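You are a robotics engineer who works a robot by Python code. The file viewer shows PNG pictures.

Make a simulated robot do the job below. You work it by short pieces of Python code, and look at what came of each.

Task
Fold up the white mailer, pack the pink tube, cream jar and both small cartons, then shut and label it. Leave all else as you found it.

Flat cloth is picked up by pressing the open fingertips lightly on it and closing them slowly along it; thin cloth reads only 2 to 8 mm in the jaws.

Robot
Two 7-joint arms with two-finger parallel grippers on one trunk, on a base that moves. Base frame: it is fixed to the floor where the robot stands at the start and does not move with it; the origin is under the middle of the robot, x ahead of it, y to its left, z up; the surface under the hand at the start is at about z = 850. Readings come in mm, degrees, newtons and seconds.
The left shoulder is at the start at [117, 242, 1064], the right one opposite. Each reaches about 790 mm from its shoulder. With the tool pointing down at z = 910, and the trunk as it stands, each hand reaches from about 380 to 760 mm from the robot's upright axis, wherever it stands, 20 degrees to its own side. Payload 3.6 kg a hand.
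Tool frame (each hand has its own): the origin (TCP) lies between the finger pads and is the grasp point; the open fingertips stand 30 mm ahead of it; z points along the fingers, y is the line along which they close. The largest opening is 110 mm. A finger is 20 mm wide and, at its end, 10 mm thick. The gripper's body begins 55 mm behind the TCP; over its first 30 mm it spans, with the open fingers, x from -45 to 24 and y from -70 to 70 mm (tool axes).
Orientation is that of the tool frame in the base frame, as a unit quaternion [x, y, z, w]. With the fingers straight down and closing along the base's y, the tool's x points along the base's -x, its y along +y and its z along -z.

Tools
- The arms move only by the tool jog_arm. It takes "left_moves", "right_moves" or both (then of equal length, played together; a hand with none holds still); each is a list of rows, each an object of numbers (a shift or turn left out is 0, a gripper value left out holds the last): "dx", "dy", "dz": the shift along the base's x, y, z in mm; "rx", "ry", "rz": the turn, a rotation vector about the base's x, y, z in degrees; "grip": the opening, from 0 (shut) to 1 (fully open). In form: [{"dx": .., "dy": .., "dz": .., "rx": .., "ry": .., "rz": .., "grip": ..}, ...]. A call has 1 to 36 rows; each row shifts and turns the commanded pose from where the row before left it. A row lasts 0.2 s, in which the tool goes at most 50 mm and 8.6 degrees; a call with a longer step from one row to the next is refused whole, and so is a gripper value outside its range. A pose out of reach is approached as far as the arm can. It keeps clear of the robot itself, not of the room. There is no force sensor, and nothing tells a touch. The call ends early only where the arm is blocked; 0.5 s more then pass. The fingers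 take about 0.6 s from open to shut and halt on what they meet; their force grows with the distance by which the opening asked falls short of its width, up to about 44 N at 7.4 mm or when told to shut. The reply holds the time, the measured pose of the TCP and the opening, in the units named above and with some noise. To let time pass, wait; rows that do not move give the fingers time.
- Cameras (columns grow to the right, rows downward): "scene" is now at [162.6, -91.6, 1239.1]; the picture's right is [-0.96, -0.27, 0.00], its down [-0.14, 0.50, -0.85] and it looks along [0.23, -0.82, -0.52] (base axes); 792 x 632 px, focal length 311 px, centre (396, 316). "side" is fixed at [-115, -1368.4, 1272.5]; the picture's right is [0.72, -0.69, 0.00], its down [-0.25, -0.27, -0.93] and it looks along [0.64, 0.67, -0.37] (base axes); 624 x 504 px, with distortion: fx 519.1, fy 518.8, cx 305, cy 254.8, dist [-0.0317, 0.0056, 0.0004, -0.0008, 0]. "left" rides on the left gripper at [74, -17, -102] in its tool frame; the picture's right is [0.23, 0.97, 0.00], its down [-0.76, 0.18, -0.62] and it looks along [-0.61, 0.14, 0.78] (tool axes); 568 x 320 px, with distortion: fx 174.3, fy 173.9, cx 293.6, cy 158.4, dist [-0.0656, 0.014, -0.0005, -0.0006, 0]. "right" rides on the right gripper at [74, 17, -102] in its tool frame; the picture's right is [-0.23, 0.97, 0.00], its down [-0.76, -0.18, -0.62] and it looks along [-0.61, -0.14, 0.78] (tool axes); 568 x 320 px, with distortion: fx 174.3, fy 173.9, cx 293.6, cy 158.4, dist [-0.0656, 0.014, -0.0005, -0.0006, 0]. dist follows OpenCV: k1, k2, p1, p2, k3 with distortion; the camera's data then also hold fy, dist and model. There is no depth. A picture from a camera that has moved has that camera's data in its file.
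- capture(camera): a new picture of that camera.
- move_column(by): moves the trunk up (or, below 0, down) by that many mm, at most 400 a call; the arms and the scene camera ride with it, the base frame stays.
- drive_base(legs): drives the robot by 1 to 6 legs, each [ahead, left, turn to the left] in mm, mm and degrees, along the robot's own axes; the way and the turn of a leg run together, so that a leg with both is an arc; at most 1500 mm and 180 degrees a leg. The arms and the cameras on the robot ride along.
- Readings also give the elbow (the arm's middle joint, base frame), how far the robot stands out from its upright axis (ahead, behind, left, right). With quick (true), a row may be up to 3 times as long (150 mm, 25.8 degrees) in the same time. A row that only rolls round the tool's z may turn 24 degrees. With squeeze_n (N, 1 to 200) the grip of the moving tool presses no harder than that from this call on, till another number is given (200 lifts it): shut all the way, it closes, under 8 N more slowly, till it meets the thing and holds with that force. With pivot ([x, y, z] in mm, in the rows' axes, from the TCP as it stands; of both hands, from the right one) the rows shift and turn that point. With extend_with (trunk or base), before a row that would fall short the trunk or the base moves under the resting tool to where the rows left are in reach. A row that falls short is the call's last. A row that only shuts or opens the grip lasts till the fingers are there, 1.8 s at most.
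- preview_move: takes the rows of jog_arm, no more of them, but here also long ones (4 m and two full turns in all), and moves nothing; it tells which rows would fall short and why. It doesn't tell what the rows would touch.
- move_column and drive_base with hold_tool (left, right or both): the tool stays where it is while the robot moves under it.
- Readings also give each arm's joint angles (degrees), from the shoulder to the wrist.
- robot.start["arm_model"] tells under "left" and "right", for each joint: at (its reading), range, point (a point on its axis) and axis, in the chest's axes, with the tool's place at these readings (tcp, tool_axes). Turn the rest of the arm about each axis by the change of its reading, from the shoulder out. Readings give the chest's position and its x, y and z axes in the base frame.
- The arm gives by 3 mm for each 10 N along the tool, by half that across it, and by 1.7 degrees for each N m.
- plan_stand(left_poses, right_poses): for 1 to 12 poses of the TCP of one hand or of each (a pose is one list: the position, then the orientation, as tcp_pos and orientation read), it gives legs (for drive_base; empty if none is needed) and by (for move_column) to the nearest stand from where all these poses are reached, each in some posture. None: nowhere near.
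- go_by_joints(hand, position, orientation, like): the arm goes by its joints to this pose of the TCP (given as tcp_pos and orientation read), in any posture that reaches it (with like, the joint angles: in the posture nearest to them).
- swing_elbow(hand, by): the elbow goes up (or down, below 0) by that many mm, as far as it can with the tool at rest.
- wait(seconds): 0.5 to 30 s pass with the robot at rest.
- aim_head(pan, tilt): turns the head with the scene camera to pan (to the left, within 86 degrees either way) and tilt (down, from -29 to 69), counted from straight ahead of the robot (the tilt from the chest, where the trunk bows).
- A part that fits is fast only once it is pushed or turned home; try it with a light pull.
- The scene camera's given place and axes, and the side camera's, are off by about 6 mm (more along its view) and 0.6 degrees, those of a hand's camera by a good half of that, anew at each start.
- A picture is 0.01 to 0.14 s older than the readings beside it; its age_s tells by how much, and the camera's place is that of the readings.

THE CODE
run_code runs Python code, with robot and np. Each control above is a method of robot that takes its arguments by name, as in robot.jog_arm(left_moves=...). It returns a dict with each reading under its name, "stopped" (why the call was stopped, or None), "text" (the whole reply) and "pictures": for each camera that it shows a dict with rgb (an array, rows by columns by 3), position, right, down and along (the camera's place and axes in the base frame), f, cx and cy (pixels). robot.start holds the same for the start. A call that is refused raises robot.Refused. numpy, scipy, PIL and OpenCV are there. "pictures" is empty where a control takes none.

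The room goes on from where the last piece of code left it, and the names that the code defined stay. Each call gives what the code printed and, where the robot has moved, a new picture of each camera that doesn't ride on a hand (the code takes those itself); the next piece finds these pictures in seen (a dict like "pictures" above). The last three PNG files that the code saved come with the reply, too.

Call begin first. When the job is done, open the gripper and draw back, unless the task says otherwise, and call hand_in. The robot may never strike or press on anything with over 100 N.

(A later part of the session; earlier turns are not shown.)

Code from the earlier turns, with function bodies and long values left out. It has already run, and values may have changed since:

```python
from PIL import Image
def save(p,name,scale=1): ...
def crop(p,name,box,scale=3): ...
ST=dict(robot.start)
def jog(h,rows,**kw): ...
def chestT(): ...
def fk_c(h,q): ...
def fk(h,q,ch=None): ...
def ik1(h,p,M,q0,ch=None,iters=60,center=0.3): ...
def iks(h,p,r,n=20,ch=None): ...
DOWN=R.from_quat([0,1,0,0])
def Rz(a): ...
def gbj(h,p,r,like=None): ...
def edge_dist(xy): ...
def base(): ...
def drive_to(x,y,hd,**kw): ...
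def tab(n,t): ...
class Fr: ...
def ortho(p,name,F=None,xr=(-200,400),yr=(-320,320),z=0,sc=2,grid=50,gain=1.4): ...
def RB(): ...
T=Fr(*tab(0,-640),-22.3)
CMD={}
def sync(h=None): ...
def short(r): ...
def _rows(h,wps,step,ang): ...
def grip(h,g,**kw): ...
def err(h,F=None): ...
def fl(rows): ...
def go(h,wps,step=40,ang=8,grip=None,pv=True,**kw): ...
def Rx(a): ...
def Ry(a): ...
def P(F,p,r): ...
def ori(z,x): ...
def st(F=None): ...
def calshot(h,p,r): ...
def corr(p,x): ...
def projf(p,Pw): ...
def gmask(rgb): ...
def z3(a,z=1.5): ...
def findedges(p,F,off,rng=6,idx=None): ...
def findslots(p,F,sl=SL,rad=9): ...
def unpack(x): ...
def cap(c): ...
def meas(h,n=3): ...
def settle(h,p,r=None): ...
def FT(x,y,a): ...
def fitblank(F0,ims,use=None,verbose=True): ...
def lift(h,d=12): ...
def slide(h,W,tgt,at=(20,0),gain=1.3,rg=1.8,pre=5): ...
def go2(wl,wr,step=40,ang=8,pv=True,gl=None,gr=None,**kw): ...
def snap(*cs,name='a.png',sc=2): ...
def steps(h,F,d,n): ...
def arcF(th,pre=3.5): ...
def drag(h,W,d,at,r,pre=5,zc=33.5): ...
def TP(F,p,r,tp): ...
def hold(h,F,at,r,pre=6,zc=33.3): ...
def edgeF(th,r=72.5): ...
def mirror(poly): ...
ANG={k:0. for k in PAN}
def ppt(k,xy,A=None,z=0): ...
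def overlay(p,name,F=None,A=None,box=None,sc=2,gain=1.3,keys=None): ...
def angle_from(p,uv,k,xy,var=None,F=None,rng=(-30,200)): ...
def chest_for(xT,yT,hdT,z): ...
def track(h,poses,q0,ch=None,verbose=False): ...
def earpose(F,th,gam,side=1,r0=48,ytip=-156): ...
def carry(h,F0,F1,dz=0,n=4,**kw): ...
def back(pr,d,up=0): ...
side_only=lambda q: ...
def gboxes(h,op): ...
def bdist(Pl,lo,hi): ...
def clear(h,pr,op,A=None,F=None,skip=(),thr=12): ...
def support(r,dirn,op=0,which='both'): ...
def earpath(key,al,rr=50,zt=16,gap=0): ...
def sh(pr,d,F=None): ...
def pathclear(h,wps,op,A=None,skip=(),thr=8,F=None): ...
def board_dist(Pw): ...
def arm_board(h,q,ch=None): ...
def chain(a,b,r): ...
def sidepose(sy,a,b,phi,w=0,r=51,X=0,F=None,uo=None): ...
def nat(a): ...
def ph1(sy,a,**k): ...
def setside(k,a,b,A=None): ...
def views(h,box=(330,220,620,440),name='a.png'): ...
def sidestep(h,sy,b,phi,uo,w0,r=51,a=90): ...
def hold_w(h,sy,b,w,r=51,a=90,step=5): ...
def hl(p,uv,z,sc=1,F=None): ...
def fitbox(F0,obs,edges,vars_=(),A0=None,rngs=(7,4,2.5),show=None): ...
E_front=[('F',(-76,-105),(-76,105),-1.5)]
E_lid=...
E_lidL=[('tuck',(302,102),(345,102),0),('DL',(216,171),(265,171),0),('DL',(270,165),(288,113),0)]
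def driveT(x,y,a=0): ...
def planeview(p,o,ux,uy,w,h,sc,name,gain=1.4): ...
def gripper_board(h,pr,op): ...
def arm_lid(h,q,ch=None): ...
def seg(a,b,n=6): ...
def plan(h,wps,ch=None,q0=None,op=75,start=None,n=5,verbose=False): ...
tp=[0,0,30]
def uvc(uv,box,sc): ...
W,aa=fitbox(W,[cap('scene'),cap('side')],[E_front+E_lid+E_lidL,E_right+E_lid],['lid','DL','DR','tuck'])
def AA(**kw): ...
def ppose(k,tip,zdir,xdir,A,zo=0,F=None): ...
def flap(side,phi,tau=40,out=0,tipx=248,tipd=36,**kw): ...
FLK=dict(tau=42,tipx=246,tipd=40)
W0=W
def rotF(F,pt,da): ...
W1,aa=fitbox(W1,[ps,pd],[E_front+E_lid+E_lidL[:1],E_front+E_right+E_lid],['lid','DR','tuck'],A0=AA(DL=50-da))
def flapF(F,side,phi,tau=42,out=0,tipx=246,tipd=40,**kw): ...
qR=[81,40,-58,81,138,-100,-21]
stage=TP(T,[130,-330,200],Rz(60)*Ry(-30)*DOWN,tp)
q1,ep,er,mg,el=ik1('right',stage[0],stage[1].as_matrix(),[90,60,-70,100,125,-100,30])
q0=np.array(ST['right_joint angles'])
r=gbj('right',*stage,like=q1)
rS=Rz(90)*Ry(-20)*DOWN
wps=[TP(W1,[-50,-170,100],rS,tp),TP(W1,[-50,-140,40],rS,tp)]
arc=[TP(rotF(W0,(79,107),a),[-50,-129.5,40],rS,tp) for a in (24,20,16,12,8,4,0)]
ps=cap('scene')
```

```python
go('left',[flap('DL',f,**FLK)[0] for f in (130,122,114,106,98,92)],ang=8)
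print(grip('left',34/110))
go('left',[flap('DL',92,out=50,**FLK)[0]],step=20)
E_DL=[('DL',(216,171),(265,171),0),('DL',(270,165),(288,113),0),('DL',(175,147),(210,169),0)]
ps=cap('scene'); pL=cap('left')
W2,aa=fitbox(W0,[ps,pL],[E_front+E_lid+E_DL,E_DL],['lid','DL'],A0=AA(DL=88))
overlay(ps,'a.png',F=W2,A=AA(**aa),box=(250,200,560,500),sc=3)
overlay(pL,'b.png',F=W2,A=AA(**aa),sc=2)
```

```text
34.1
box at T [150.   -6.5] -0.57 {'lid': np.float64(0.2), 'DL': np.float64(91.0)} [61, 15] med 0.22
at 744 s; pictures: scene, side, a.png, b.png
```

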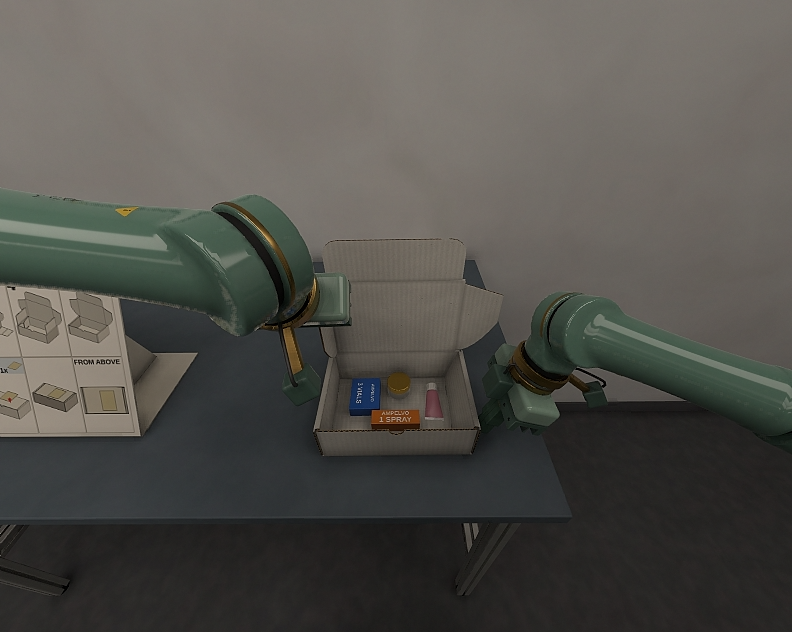

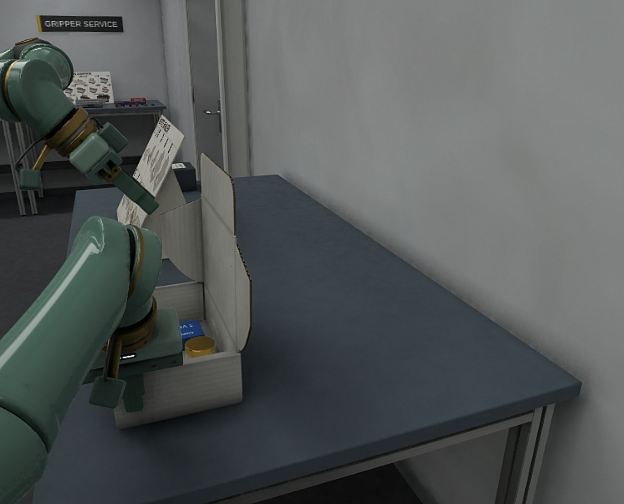

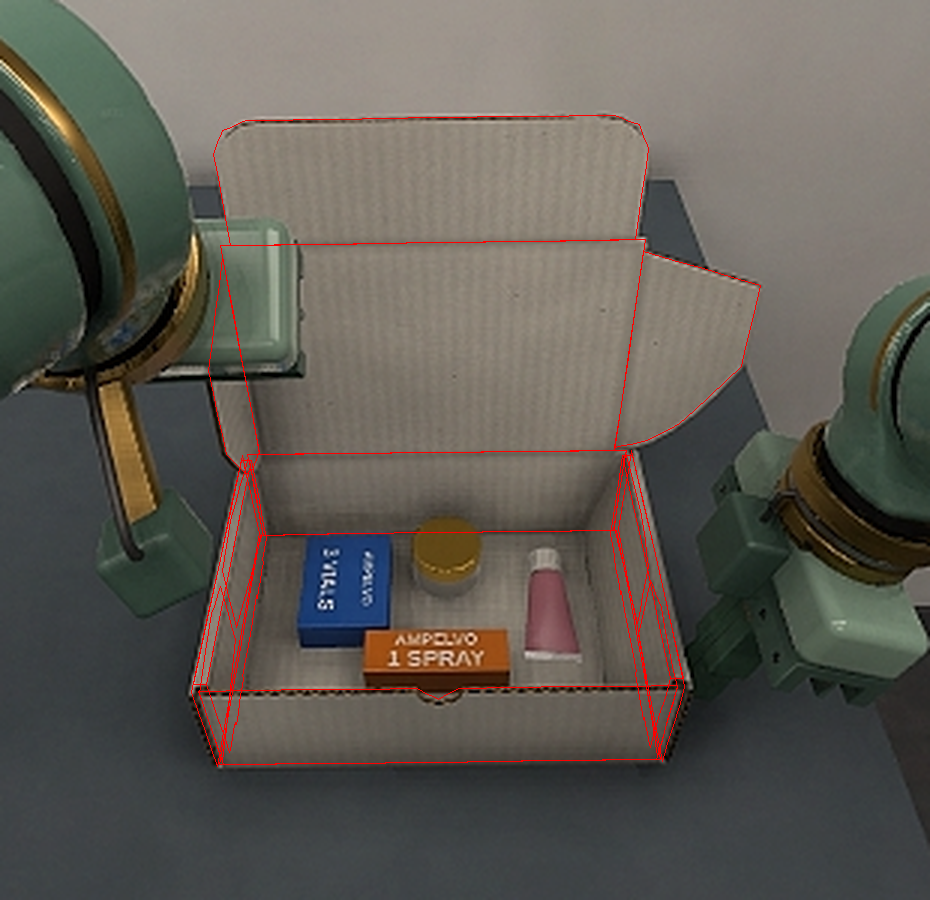

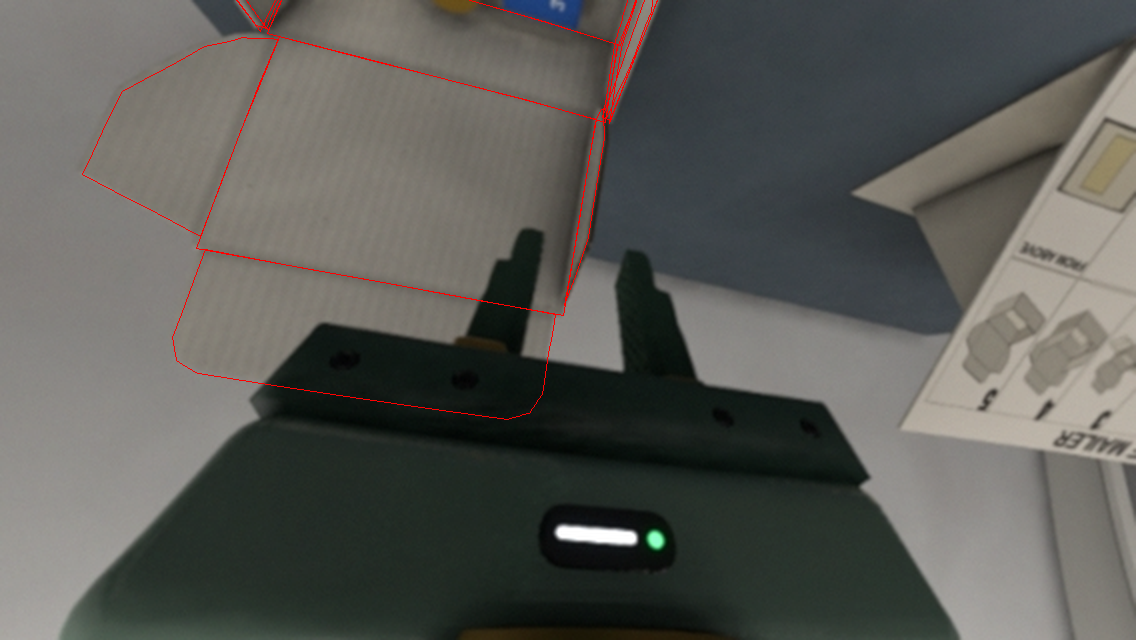

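```python
ps=cap('scene'); crop(ps,'a.png',(400,330,520,470),7)
save(cap('right'),'b.png',2)
```

```text
at 744 s; pictures: a.png, b.png
```

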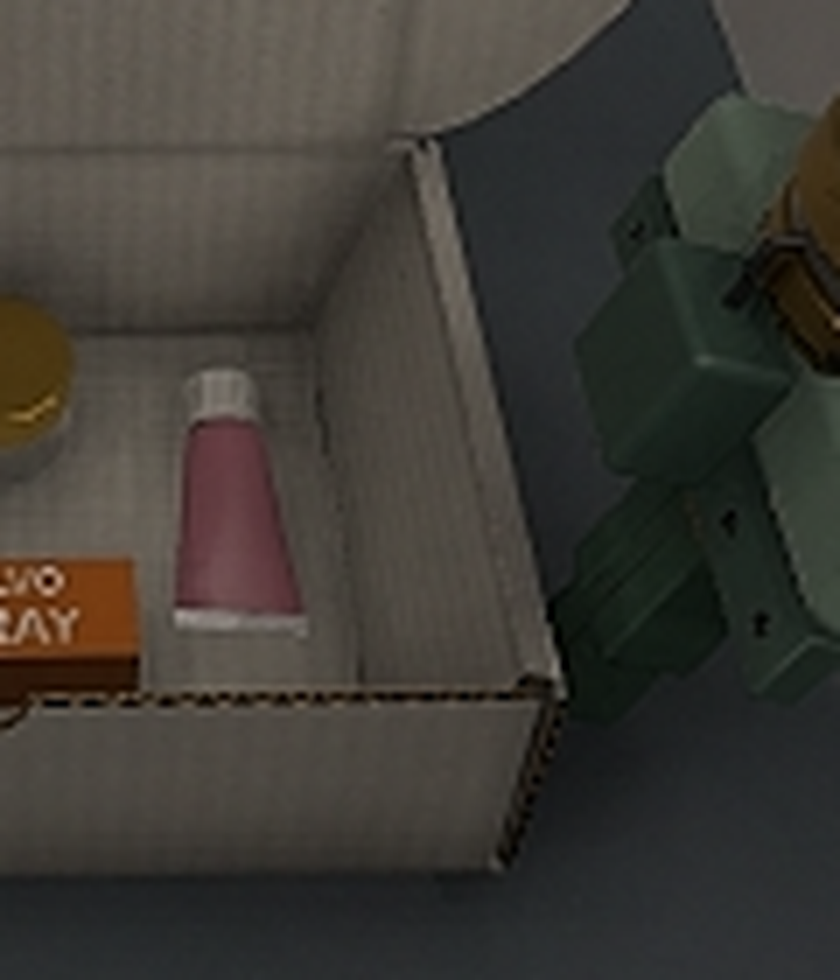

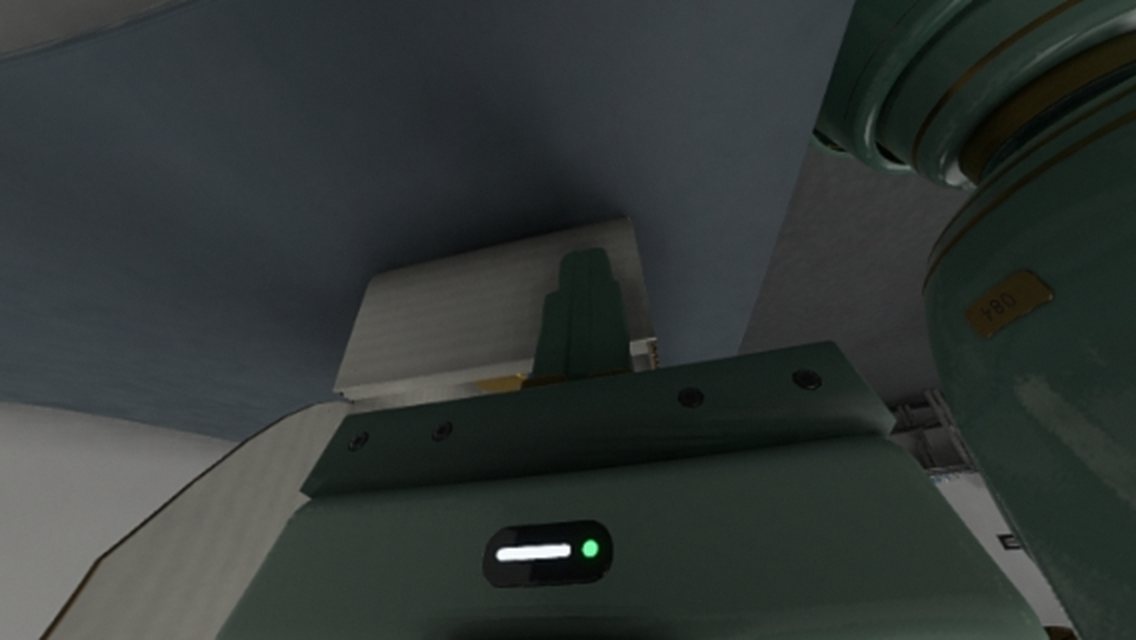

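```python
W=W2; WBOX=W2; ANG.update(DL=90.5,lid=0)
go('right',[TP(W,[-50,-150,50],rS,tp),TP(W,[-70,-160,130],rS,tp)],step=20)
go('left',[TP(W,[-70,200,220],Rz(-20)*Ry(-25)*DOWN,tp)])
pv=TP(W,[-10,-95,95],Ry(-20)*DOWN,tp)
print(plan('right',[pv],op=50),pathclear('right',[pv],50,thr=20))
go('right',[TP(W,[-40,-110,130],Rz(30)*Ry(-20)*DOWN,tp),pv],grip=70/110)
pR=cap('right'); save(pR,'a.png',2)
ps=cap('scene'); pd=cap('side'); crop(pd,'b.png',(90,330,260,440),6)
```

```text
(16, 463, (467, 'body'), 45, array([ 101.,   32.,  -96.,  120.,  101., -102.,  122.])) {('SR', 'tipB'): 17, ('PR', 'tipB'): 17, ('IR', 'tipB'): 19}
at 750 s; pictures: scene, side, a.png, b.png
```

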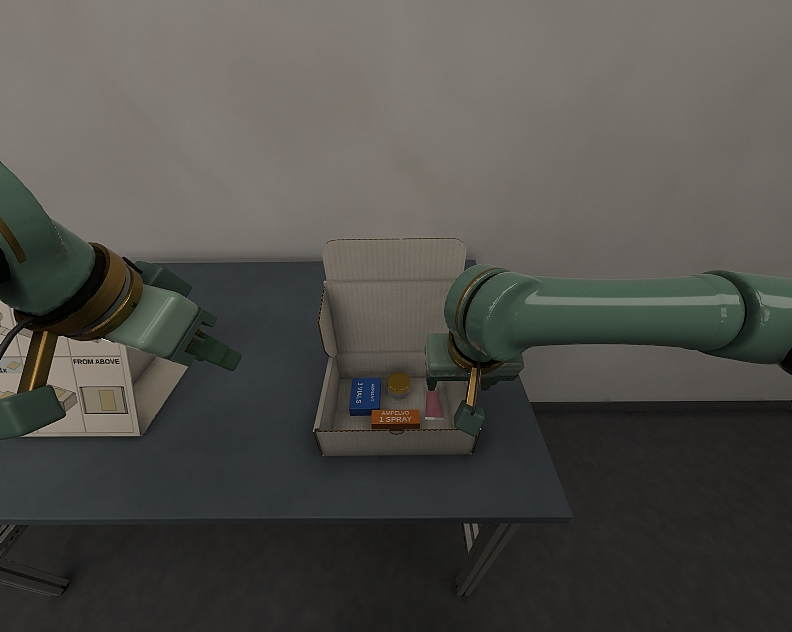

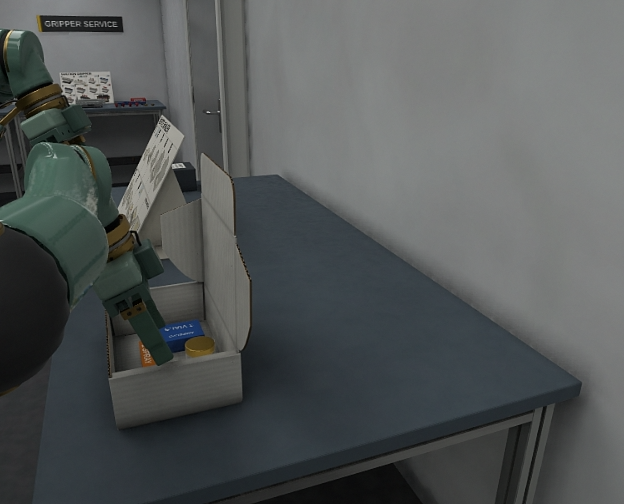

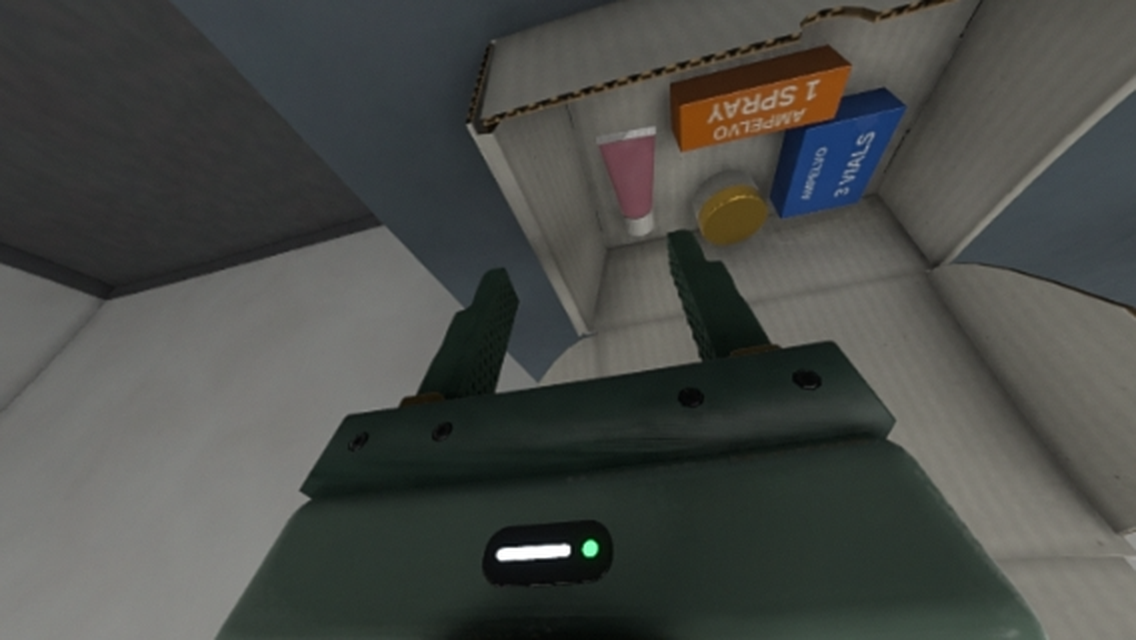

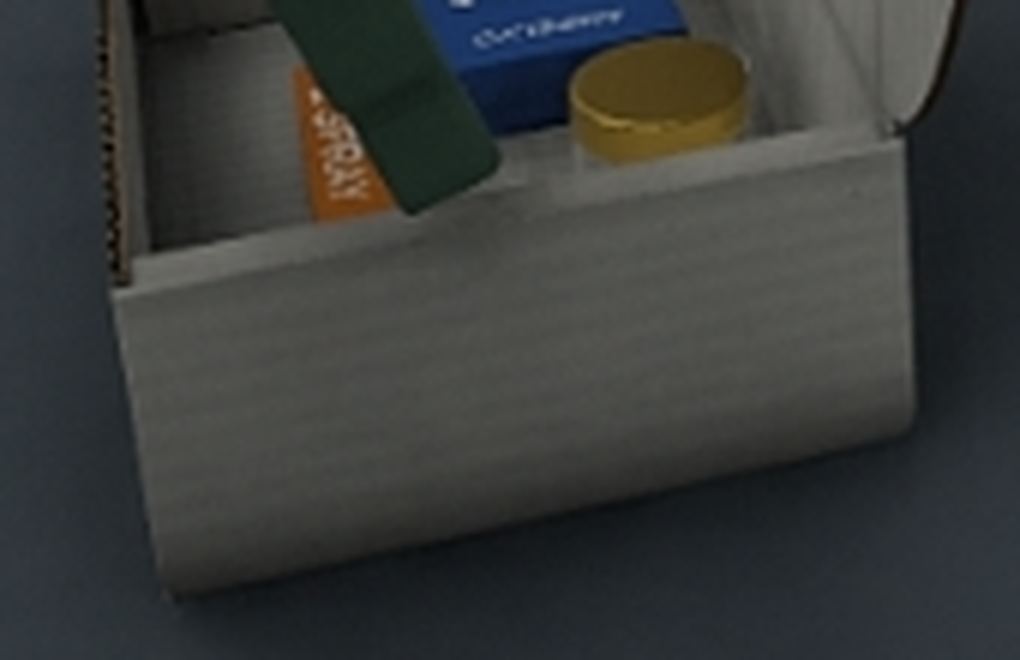

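```python
im=overlay(pR,None,box=(220,10,340,180),sc=6,keys=['SR','PR','IR'],gain=1.4)
im2=Image.fromarray(np.clip(pR['rgb']*1.4,0,255).astype('uint8')).crop((220,10,340,180)).resize(im.size,Image.LANCZOS)
o=Image.new('RGB',(im.width*2,im.height)); o.paste(im,(0,0)); o.paste(im2,(im.width,0)); o.save('a.png')
```

```text
at 750 s; pictures: a.png
```

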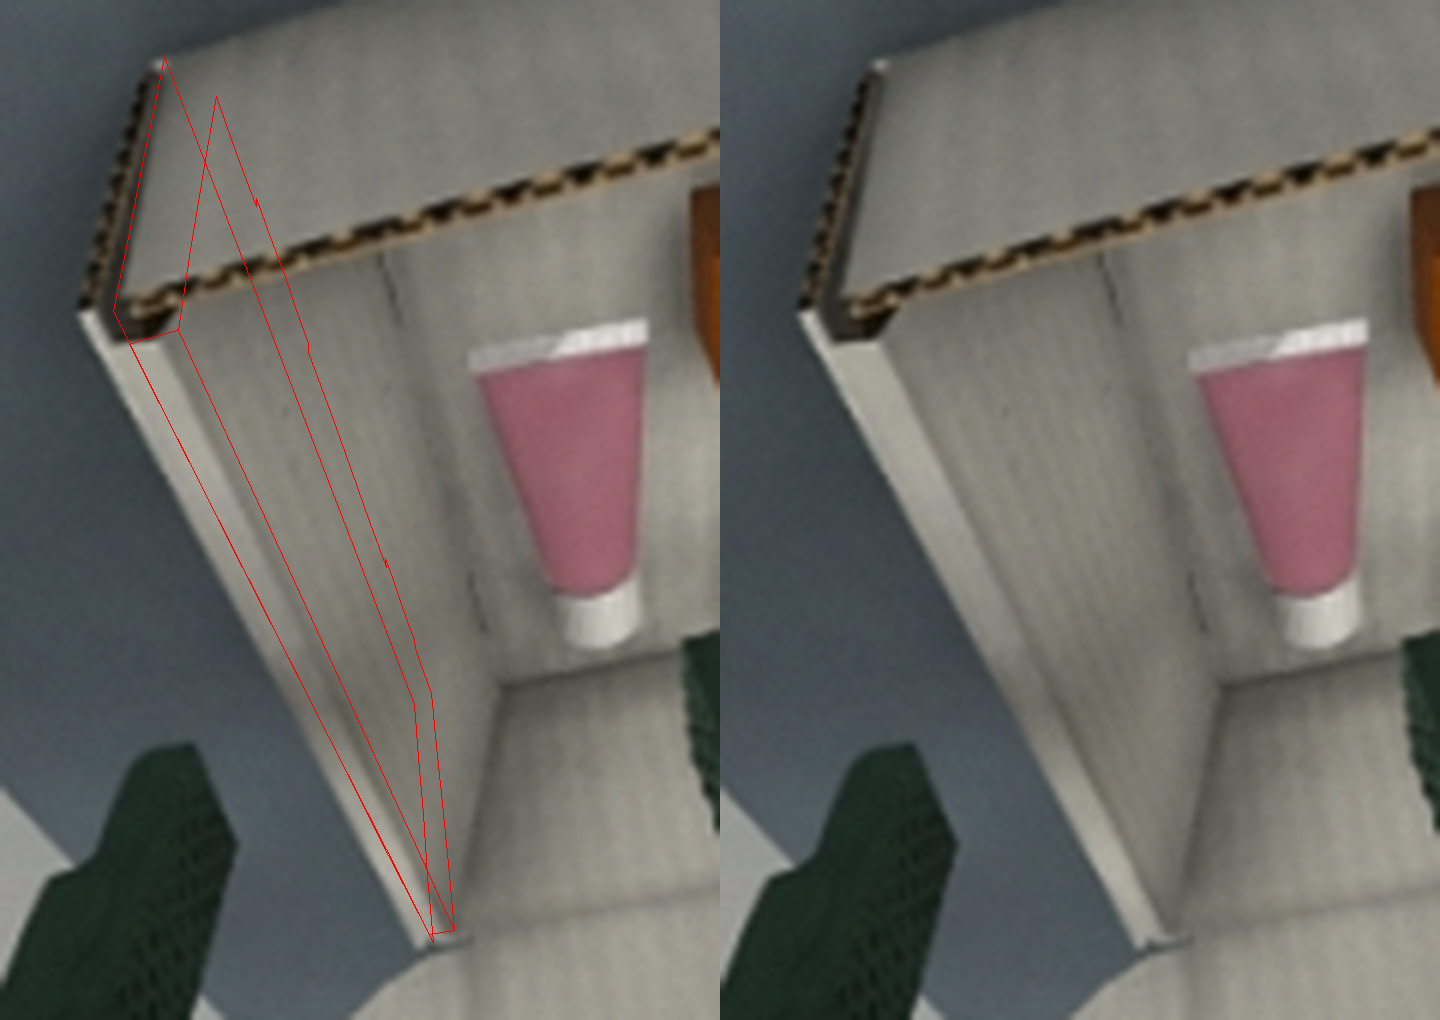

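```python
W,aa=fitbox(W,[cap('scene'),cap('side')],[E_front+E_lidL[:1]+E_lid[:1],E_lid],['lid'],A0=AA()); WBOX=W; ANG.update(aa)
go('right',[P(W,[-8,-113,125],DOWN)],grip=52/110)
settle('right',*P(W,[-8,-113,110],DOWN))
go('right',[P(W,[-8,-113.5,60],DOWN)],step=15)
settle('right',*P(W,[-8,-114,58],DOWN))
print(err('right',W))
def rv(box=(200,0,380,200),sc=3,h='right',g=1.4):
    p=cap(h); im=Image.fromarray(np.clip(p['rgb']*g,0,255).astype('uint8')).crop(box); return im.resize((int(im.width*sc),int(im.height*sc)),Image.LANCZOS)
def hcat(ims,name):
    o=Image.new('RGB',(sum(i.width for i in ims),max(i.height for i in ims))); x=0
    for i in ims: o.paste(i,(x,0)); x+=i.width
    o.save(name)
ims=[rv()]
for f in (2,6):
    print(f,grip('right',0,squeeze_n=f),err('right',W)); ims.append(rv())
hcat(ims,'a.png')
```

```text
box at T [149.7  -6.4] -0.71 {'lid': np.float64(0.3)} [42, 31] med 0.25
(array([-1.3, -1.3,  0.6]), array([ 0. , -0.2,  0.1]))
2 15.2 (array([-0.9, -1.3,  0.8]), array([0.2, 0.2, 0.1]))
6 13.2 (array([-1. , -1. ,  0.9]), array([-0.1,  0.1,  0.2]))
at 759 s; pictures: scene, side, a.png
```

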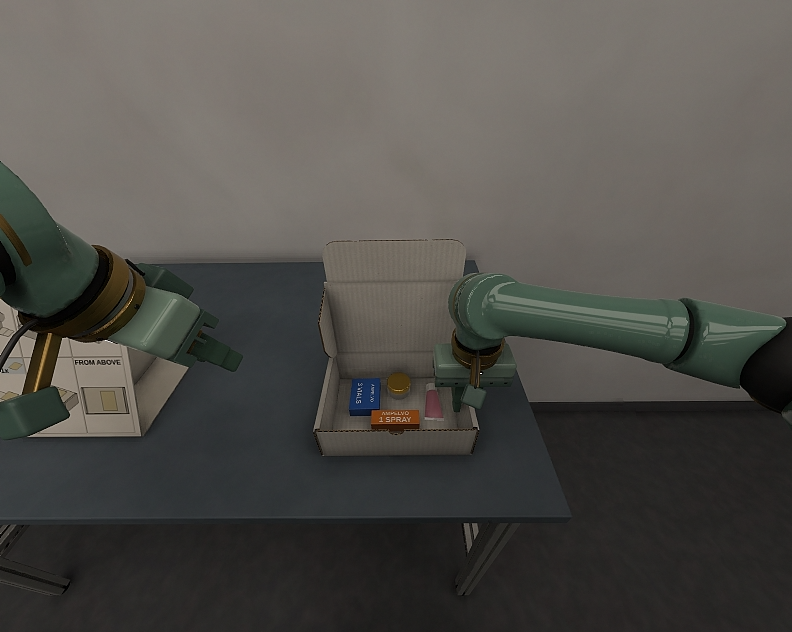

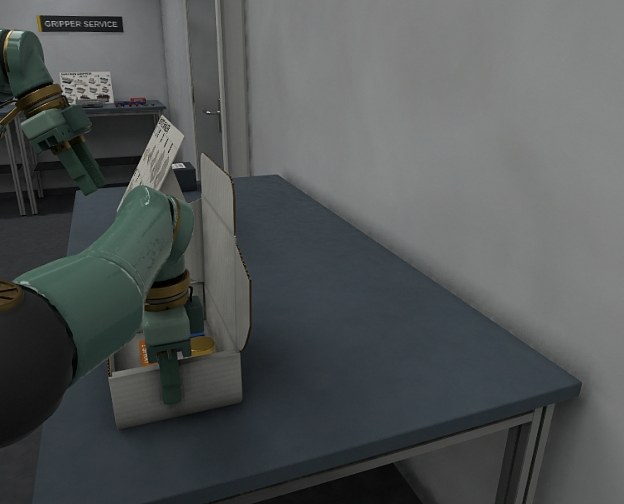

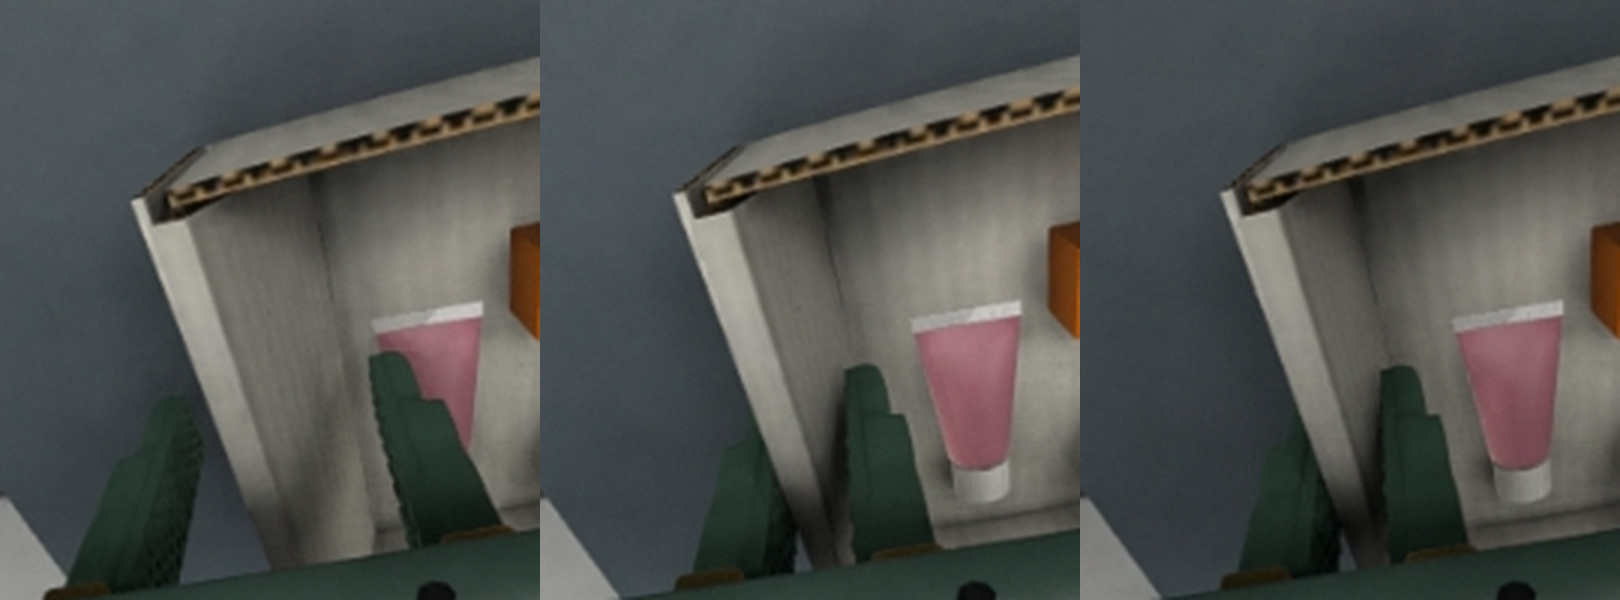

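```python
ims=[]
for f in (10,16,25,200):
    print(f,grip('right',0,squeeze_n=f),err('right',W)); ims.append(rv(box=(220,30,340,200),sc=3.3))
hcat(ims,'a.png')
```

```text
10 13.2 (array([-1.1, -0.9,  0.9]), array([-0.1,  0.1,  0.2]))
16 8.8 (array([-1.1, -0.9,  0.9]), array([0.1, 0. , 0.2]))
25 8.5 (array([-0.8, -1. ,  0.9]), array([-0. ,  0.1,  0.2]))
200 8.4 (array([-0.2, -1. ,  1.7]), array([0.1, 0.1, 0.3]))
at 760 s; pictures: scene, side, a.png
```

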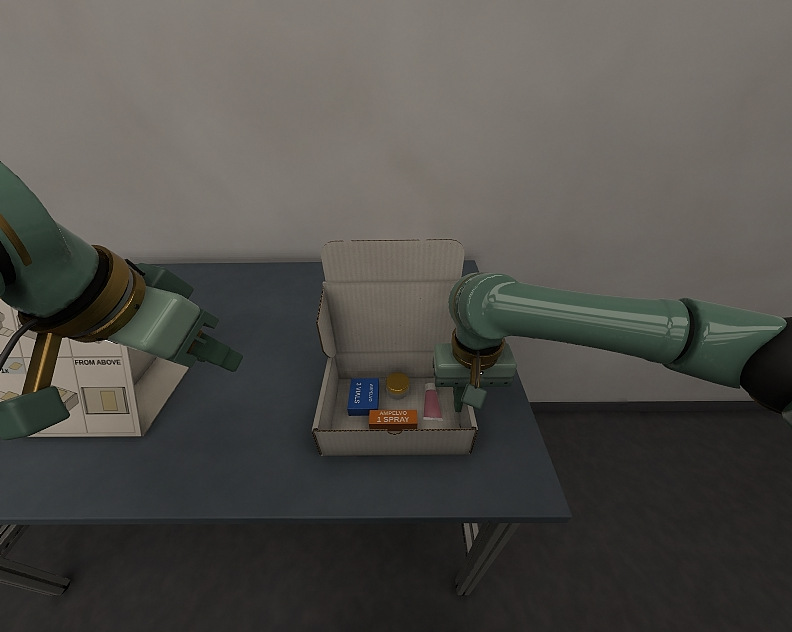

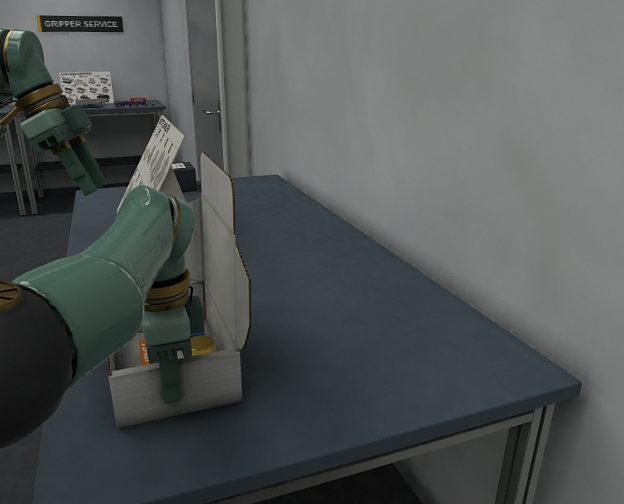

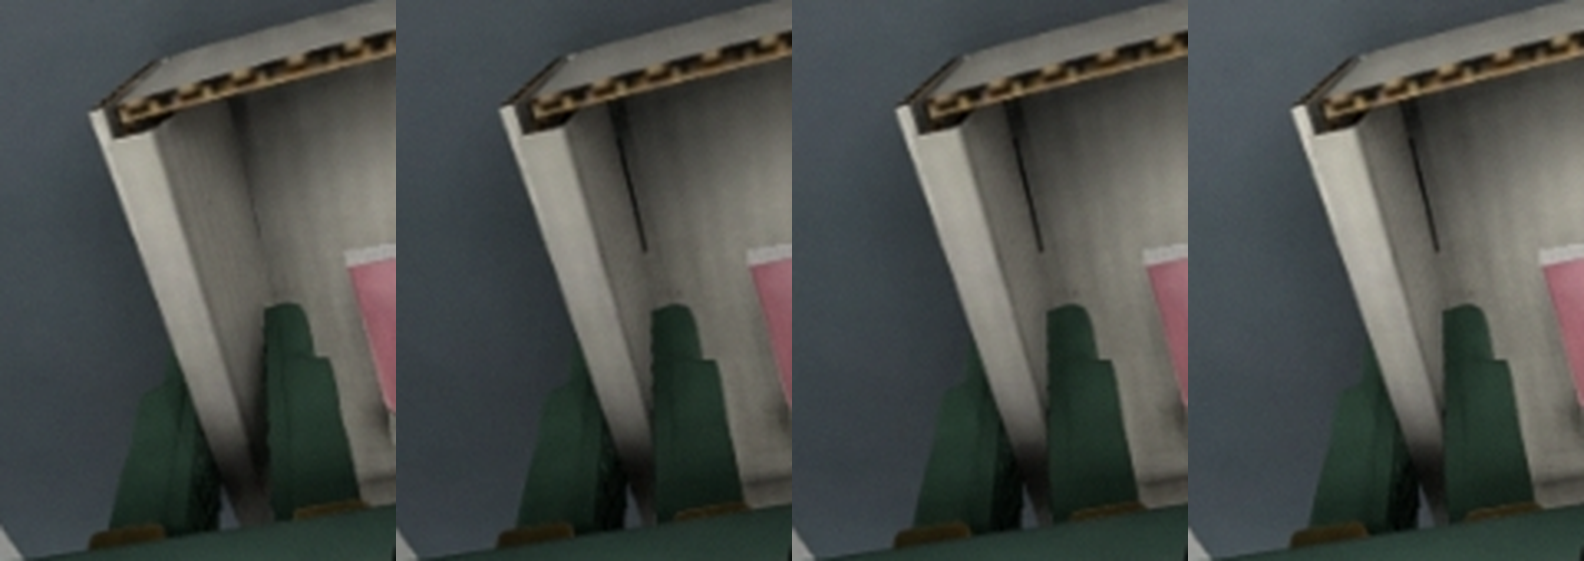

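```python
print(grip('right',12/110)); im1=rv(box=(220,30,340,200),sc=3.3)
print(grip('right',30/110)); im2=rv(box=(220,30,340,200),sc=3.3)
go('right',[P(W,[-15,-113,135],DOWN)],step=20)
W,aa=fitbox(W,[cap('scene'),cap('side')],[E_front+E_lidL[:1]+E_lid[:1],E_lid],['lid'],A0=AA()); WBOX=W; ANG.update(aa)
def campose(c,r,h='right'): return TP(W,c,r,[74,17 if h=='right' else -17,-102])
rC=Ry(-60)*DOWN
vR=campose([-150,-114,100],rC); vL=campose([-150,114,100],rC)
wps=[P(W,[-40,-125,150],Ry(-30)*DOWN),vR]
print(plan('right',wps+[sh(vR,[-30,0,20]),sh(vL,[-30,0,20]),vL],op=30,verbose=True,n=3),pathclear('right',wps+[sh(vR,[-30,0,20]),sh(vL,[-30,0,20]),vL],30,thr=20))
hcat([im1,im2],'a.png')
```

```text
11.4
29.1
box at T [150.5  -3.7] -1.08 {'lid': np.float64(0.4)} [41, 30] med 0.23
[ 107.   36.  -97.  121.  110. -100.  118.] 23 [  14. -405.  352.]
[ 107.   38.  -99.  133.   95. -105.  132.] 11 [   9. -413.  351.]
[  93.   38.  -97.  139.   75. -118.  141.] 5 [   8. -416.  290.]
[  66.   39.  -84.  139.   44. -126.  130.] 5 [ -34. -419.  178.]
[  49.   35.  -68.  142.   40. -131.  119.] 2 [ -71. -403.  120.]
[  35.   28.  -55.  144.   34. -133.  105.] -11 [-112. -370.   70.]
[  30.    0.  -58.  130.   13. -132.   91.] 14 [-130. -222.   33.]
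[  32.  -17.  -64.  108.    2. -126.   92.] 6 [-131. -127.   57.]
[  33.  -16.  -63.  105.    2. -122.   92.] 7 [-125. -133.   58.]
[  35.  -15.  -62.  103.    3. -119.   92.] 8 [-114. -140.   60.]
(-11, 269, (283, 'rail'), -5, array([  35.,  -15.,  -62.,  103.,    3., -119.,   92.])) {('SR', 'tipA'): 14, ('PR', 'tipA'): 14, ('IR', 'tipA'): 14, ('SL', 'tipA'): 14, ('PL', 'tipA'): 14, ('IL', 'tipA'): 14}
at 763 s; pictures: scene, side, a.png
```

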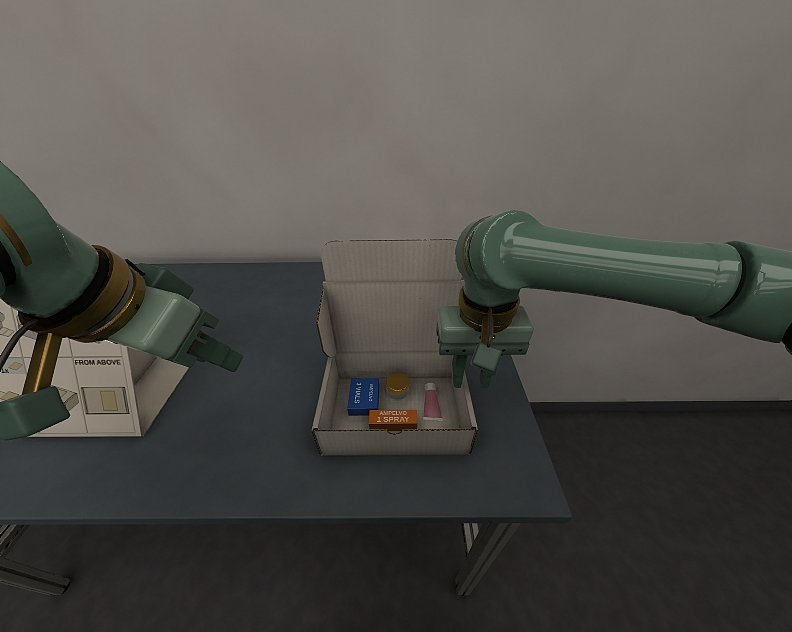

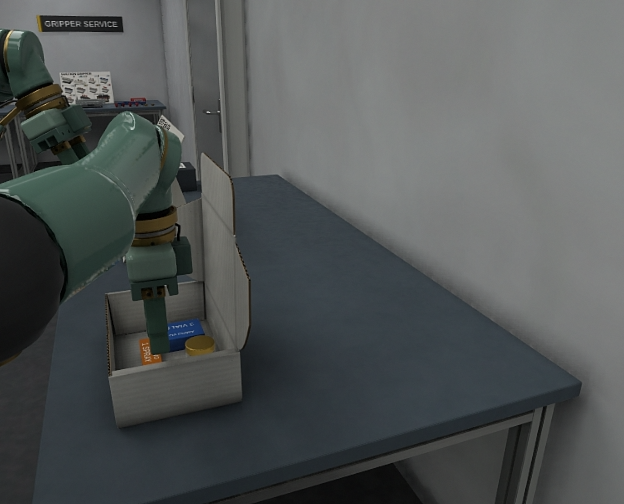

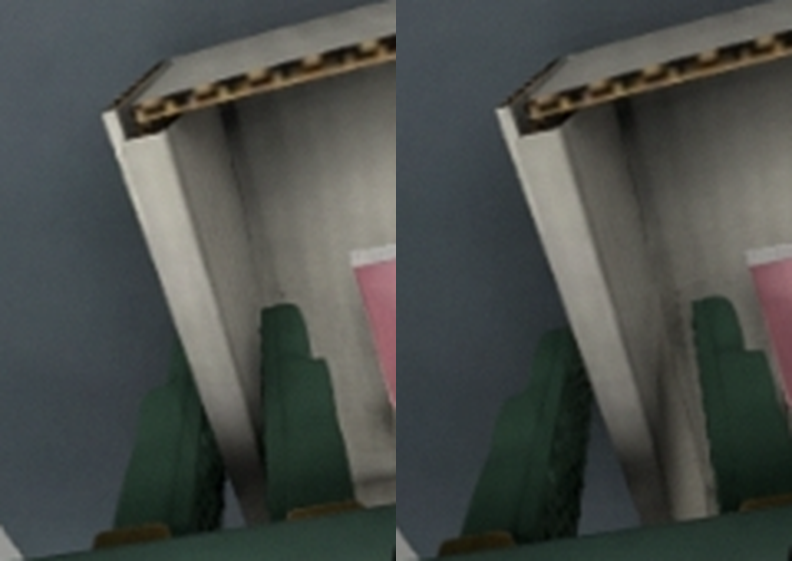

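```python
def tuckp(th,al=None,tau=45,out=0,td=38,ty=58,F=None,dz=0):
    c,sn=np.cos(np.radians(tau)),np.sin(np.radians(tau))
    A=AA(tuck=th) if al is None else AA(tuck=th,lid=180-ANG['B']-al)
    p,r=ppose('tuck',(297+td+out*c,ty+out*sn),(-c,-sn,0),(-sn,c,0),A,F=F)
    return (p+[0,0,dz],r),A
print(ANG)
for tau in (40,55):
    L=[tuckp(1.5,tau=tau,out=55),tuckp(1.5,tau=tau)]+[tuckp(t,tau=tau) for t in (20,40,60,80,100)]+[tuckp(t,a,tau=tau) for t,a in ((85,75),(70,60),(58,45),(55,40))]
    m,qs=track('left',seg(CMD['left'],L[0][0],4)+[l[0] for l in L],ST['left_joint angles']); print(tau,round(m))
    A2=lambda A:dict(A,DR=90)
    for (pr,A),q in zip(L,qs[4:]): print('  ',q.round(),T.l(fk('left',q)[2][3]).round(),arm_board('left',q),clear('left',pr,3,A2(A),skip=[('tuck','t'),('tuck','f')],thr=15))
```

```text
{'base': 0.0, 'F': 90, 'B': np.float64(88.244885873056), 'BL': 86, 'BR': 88, 'FL': 86, 'FR': 88, 'SL': 90, 'PL': 90.0, 'IL': 90.0, 'SR': 90, 'PR': 90.0, 'IR': 90.0, 'lid': np.float64(0.405354033531572), 'DL': 90.5, 'DR': 0.0, 'tuck': 1.5}
40 4
   [  96.   29.  -54.   75.  144. -114.   -3.] [ 31. 370. 323.] 166 []
   [  90.   26.  -53.   78.  136. -109.   -4.] [ 36. 354. 293.] 159 []
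   [ 84.  33. -50.  98. 118. -95.  -9.] [ 16. 389. 268.] 162 []
   [ 76.  39. -48. 116.  95. -82. -15.] [-10. 416. 235.] 167 []
   [ 63.  42. -45. 128.  69. -70. -22.] [-42. 430. 190.] 171 []
   [ 47.  42. -43. 133.  40. -52. -34.] [-86. 431. 138.] 177 []
   [ 33.  38. -40. 128.  10. -27. -48.] [-131.  416.   93.] 178 [('DL', 'fB', 8)]
   [ 24.  39. -37. 135.   5. -28. -48.] [-167.  419.   79.] 201 []
   [ 15.  39. -36. 140.  -1. -26. -49.] [-206.  420.   69.] 212 []
   [  3.  36. -33. 140. -13. -16. -52.] [-258.  411.   59.] 217 []
   [ -1.  35. -31. 138. -19. -10. -54.] [-278.  403.   55.] 217 []
55 5
   [  83.   32.  -40.   79.  143. -108.  -10.] [ 17. 385. 263.] 124 []
   [  78.   26.  -39.   81.  134. -104.  -10.] [ 23. 359. 236.] 132 []
   [ 70.  30. -34.  97. 120. -94. -20.] [  2. 379. 206.] 140 []
   [ 60.  32. -30. 111. 104. -83. -33.] [-27. 392. 168.] 146 []
   [ 48.  32. -25. 120.  89. -71. -52.] [-64. 392. 124.] 155 []
   [ 35.  30. -21. 124.  80. -56. -79.] [-107.  383.   84.] 164 []
   [  28.   30.  -22.  120.   86.  -36. -118.] [-139.  382.   67.] 158 [('DL', 'fB', 0)]
   [  22.   34.  -24.  128.   80.  -30. -116.] [-170.  405.   68.] 178 []
   [  16.   40.  -26.  134.   73.  -22. -114.] [-197.  429.   78.] 189 []
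   [  15.   49.  -36.  135.   61.   -5. -117.] [-210.  463.  107.] 194 []
   [  15.   51.  -40.  134.   47.    2. -109.] [-211.  470.  114.] 195 []
at 763 s; pictures: none, as the robot has not moved
```

```python
TK=dict(tau=40,ty=55)
preL=tuckp(1.5,out=60,**TK)[0]; gL=tuckp(1.5,**TK)[0]
wl=[sh(preL,[-70,70,0]),preL]
print(pathclear('left',wl+[gL],30,thr=14))
preR=flap('DR',0,out=55,**FLK)[0]; gR=flap('DR',0,**FLK)[0]
wr=[P(W,[-30,-190,190],Rz(45)*Ry(-20)*DOWN),sh(preR,[-60,-10,0]),preR]
print(plan('right',wr+[gR],op=30),pathclear('right',wr+[gR],30,thr=14))
go('right',wr,grip=30/110)
go('left',wl,grip=30/110)
settle('left',*preL); go('left',[gL],step=15)
settle('right',*preR); go('right',[gR],step=15)
settle('left',*gL); settle('right',*gR)
overlay(cap('left'),'a.png',sc=2); overlay(cap('right'),'b.png',sc=2); st(W)
```

```text
{}
(18, 501, (503, 'body'), -51, array([  75.,   39.,  -48.,   84.,  135., -106.,  -15.])) {}
left tcp [ 82.1  72.9 282.6] z [ 0.01 -0.64 -0.77] x [ 0.    0.77 -0.64] open 29.9 J [ 97  30 -66  78 140 -98 -10] err [ 0.5 -1.4 -0.5] [ 0.  -0.1  0.2]
right tcp [  81.1 -166.4  192.6] z [-0.02  0.67 -0.74] x [-0.01 -0.74 -0.67] open 29.1 J [  77   40  -51   84  135 -103  -17] err [ 0.1  0.7 -0.8] [ 0.1 -0.1  0.1]
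chest [-424.   -9.  324.] t 774.5
at 774 s; pictures: scene, side, a.png, b.png
```

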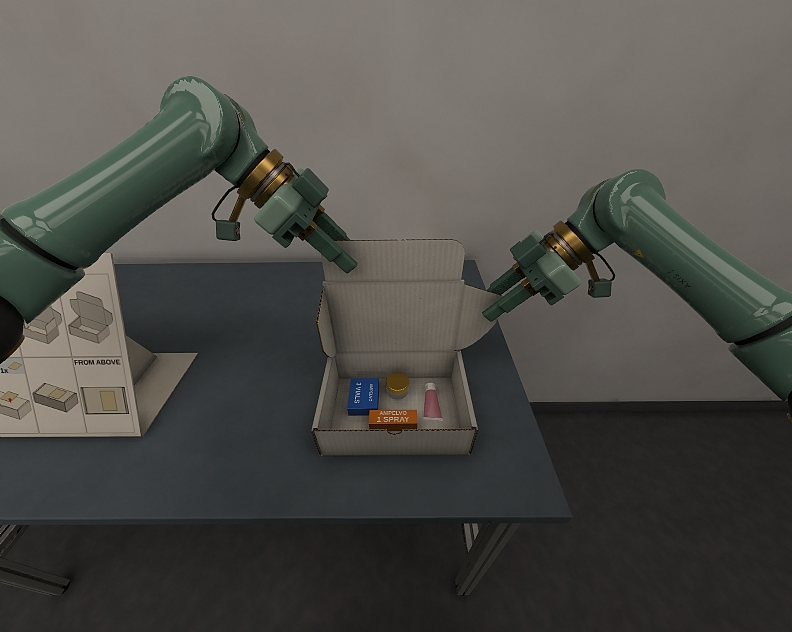

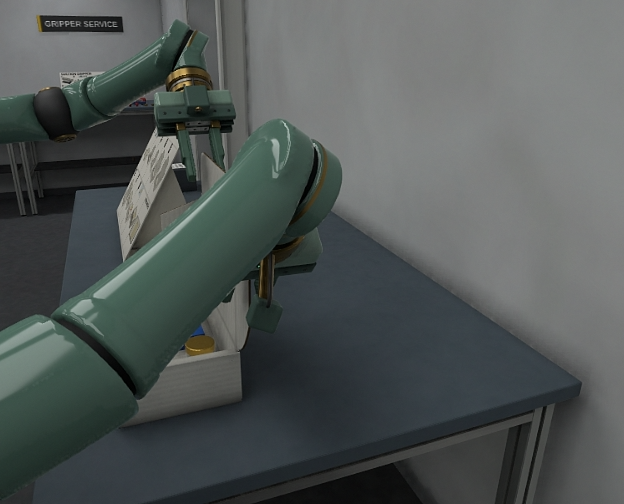

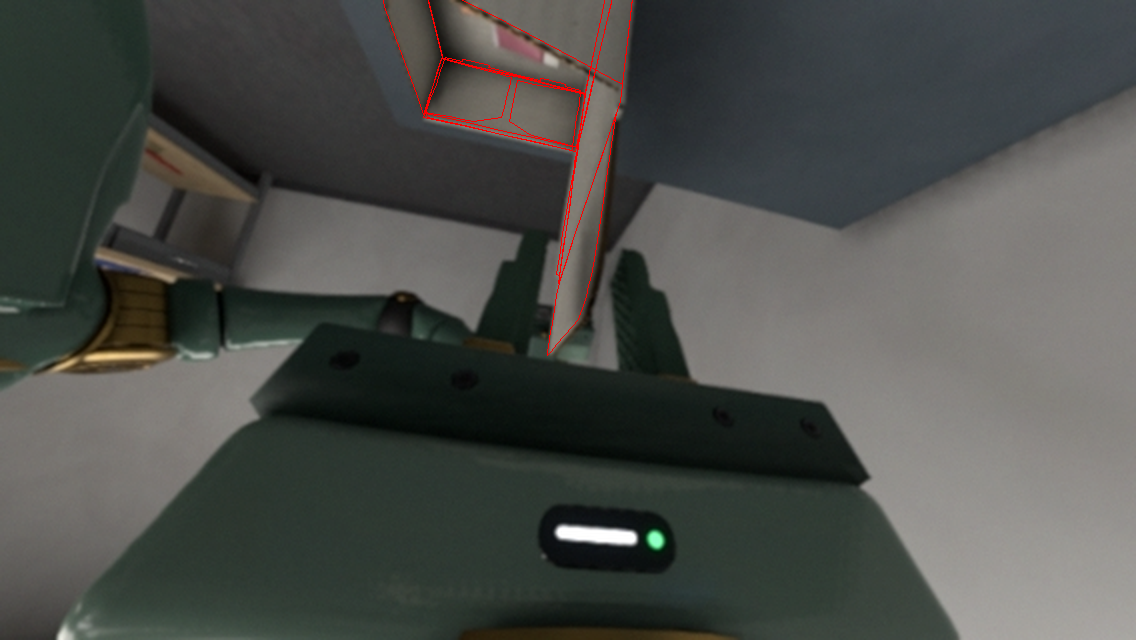

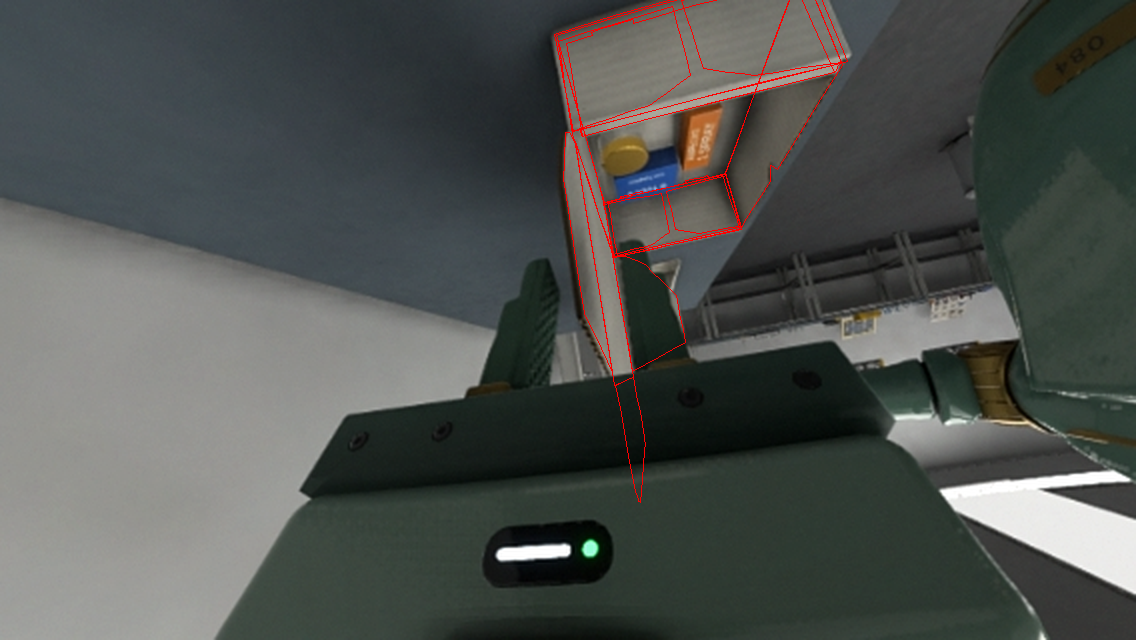

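```python
print(grip('left',8/110)); print(grip('left',0))
print(grip('right',5.0/110))
go('right',[flap('DR',f,**FLK)[0] for f in range(5,51,5)],ang=5.5)
print(err('right',W),err('left',W))
overlay(cap('scene'),'a.png',A=AA(DR=47),box=(250,200,560,500),sc=3)
go('right',[flap('DR',f,**FLK)[0] for f in range(55,101,5)],ang=5.5)
print(err('right',W),err('left',W),np.round(ST['right_joint angles']))
overlay(cap('right'),'b.png',A=AA(DR=97),sc=2)
```

```text
7.9
2.1
5.2
(array([-0.4,  0.1,  0.1]), array([-0.2, -0.4, -0.1])) (array([ 0.4, -0.2,  0.2]), array([-0. ,  0.1, -0.1]))
(array([ 1.5, -1.2, -0. ]), array([-0.3,  0.2, -0.1])) (array([-0.2,  0.1, -0.1]), array([ 0. , -0.1,  0.2])) [  94.   27.  -81.  120.   99. -134.  145.]
at 781 s; pictures: scene, side, a.png, b.png
```

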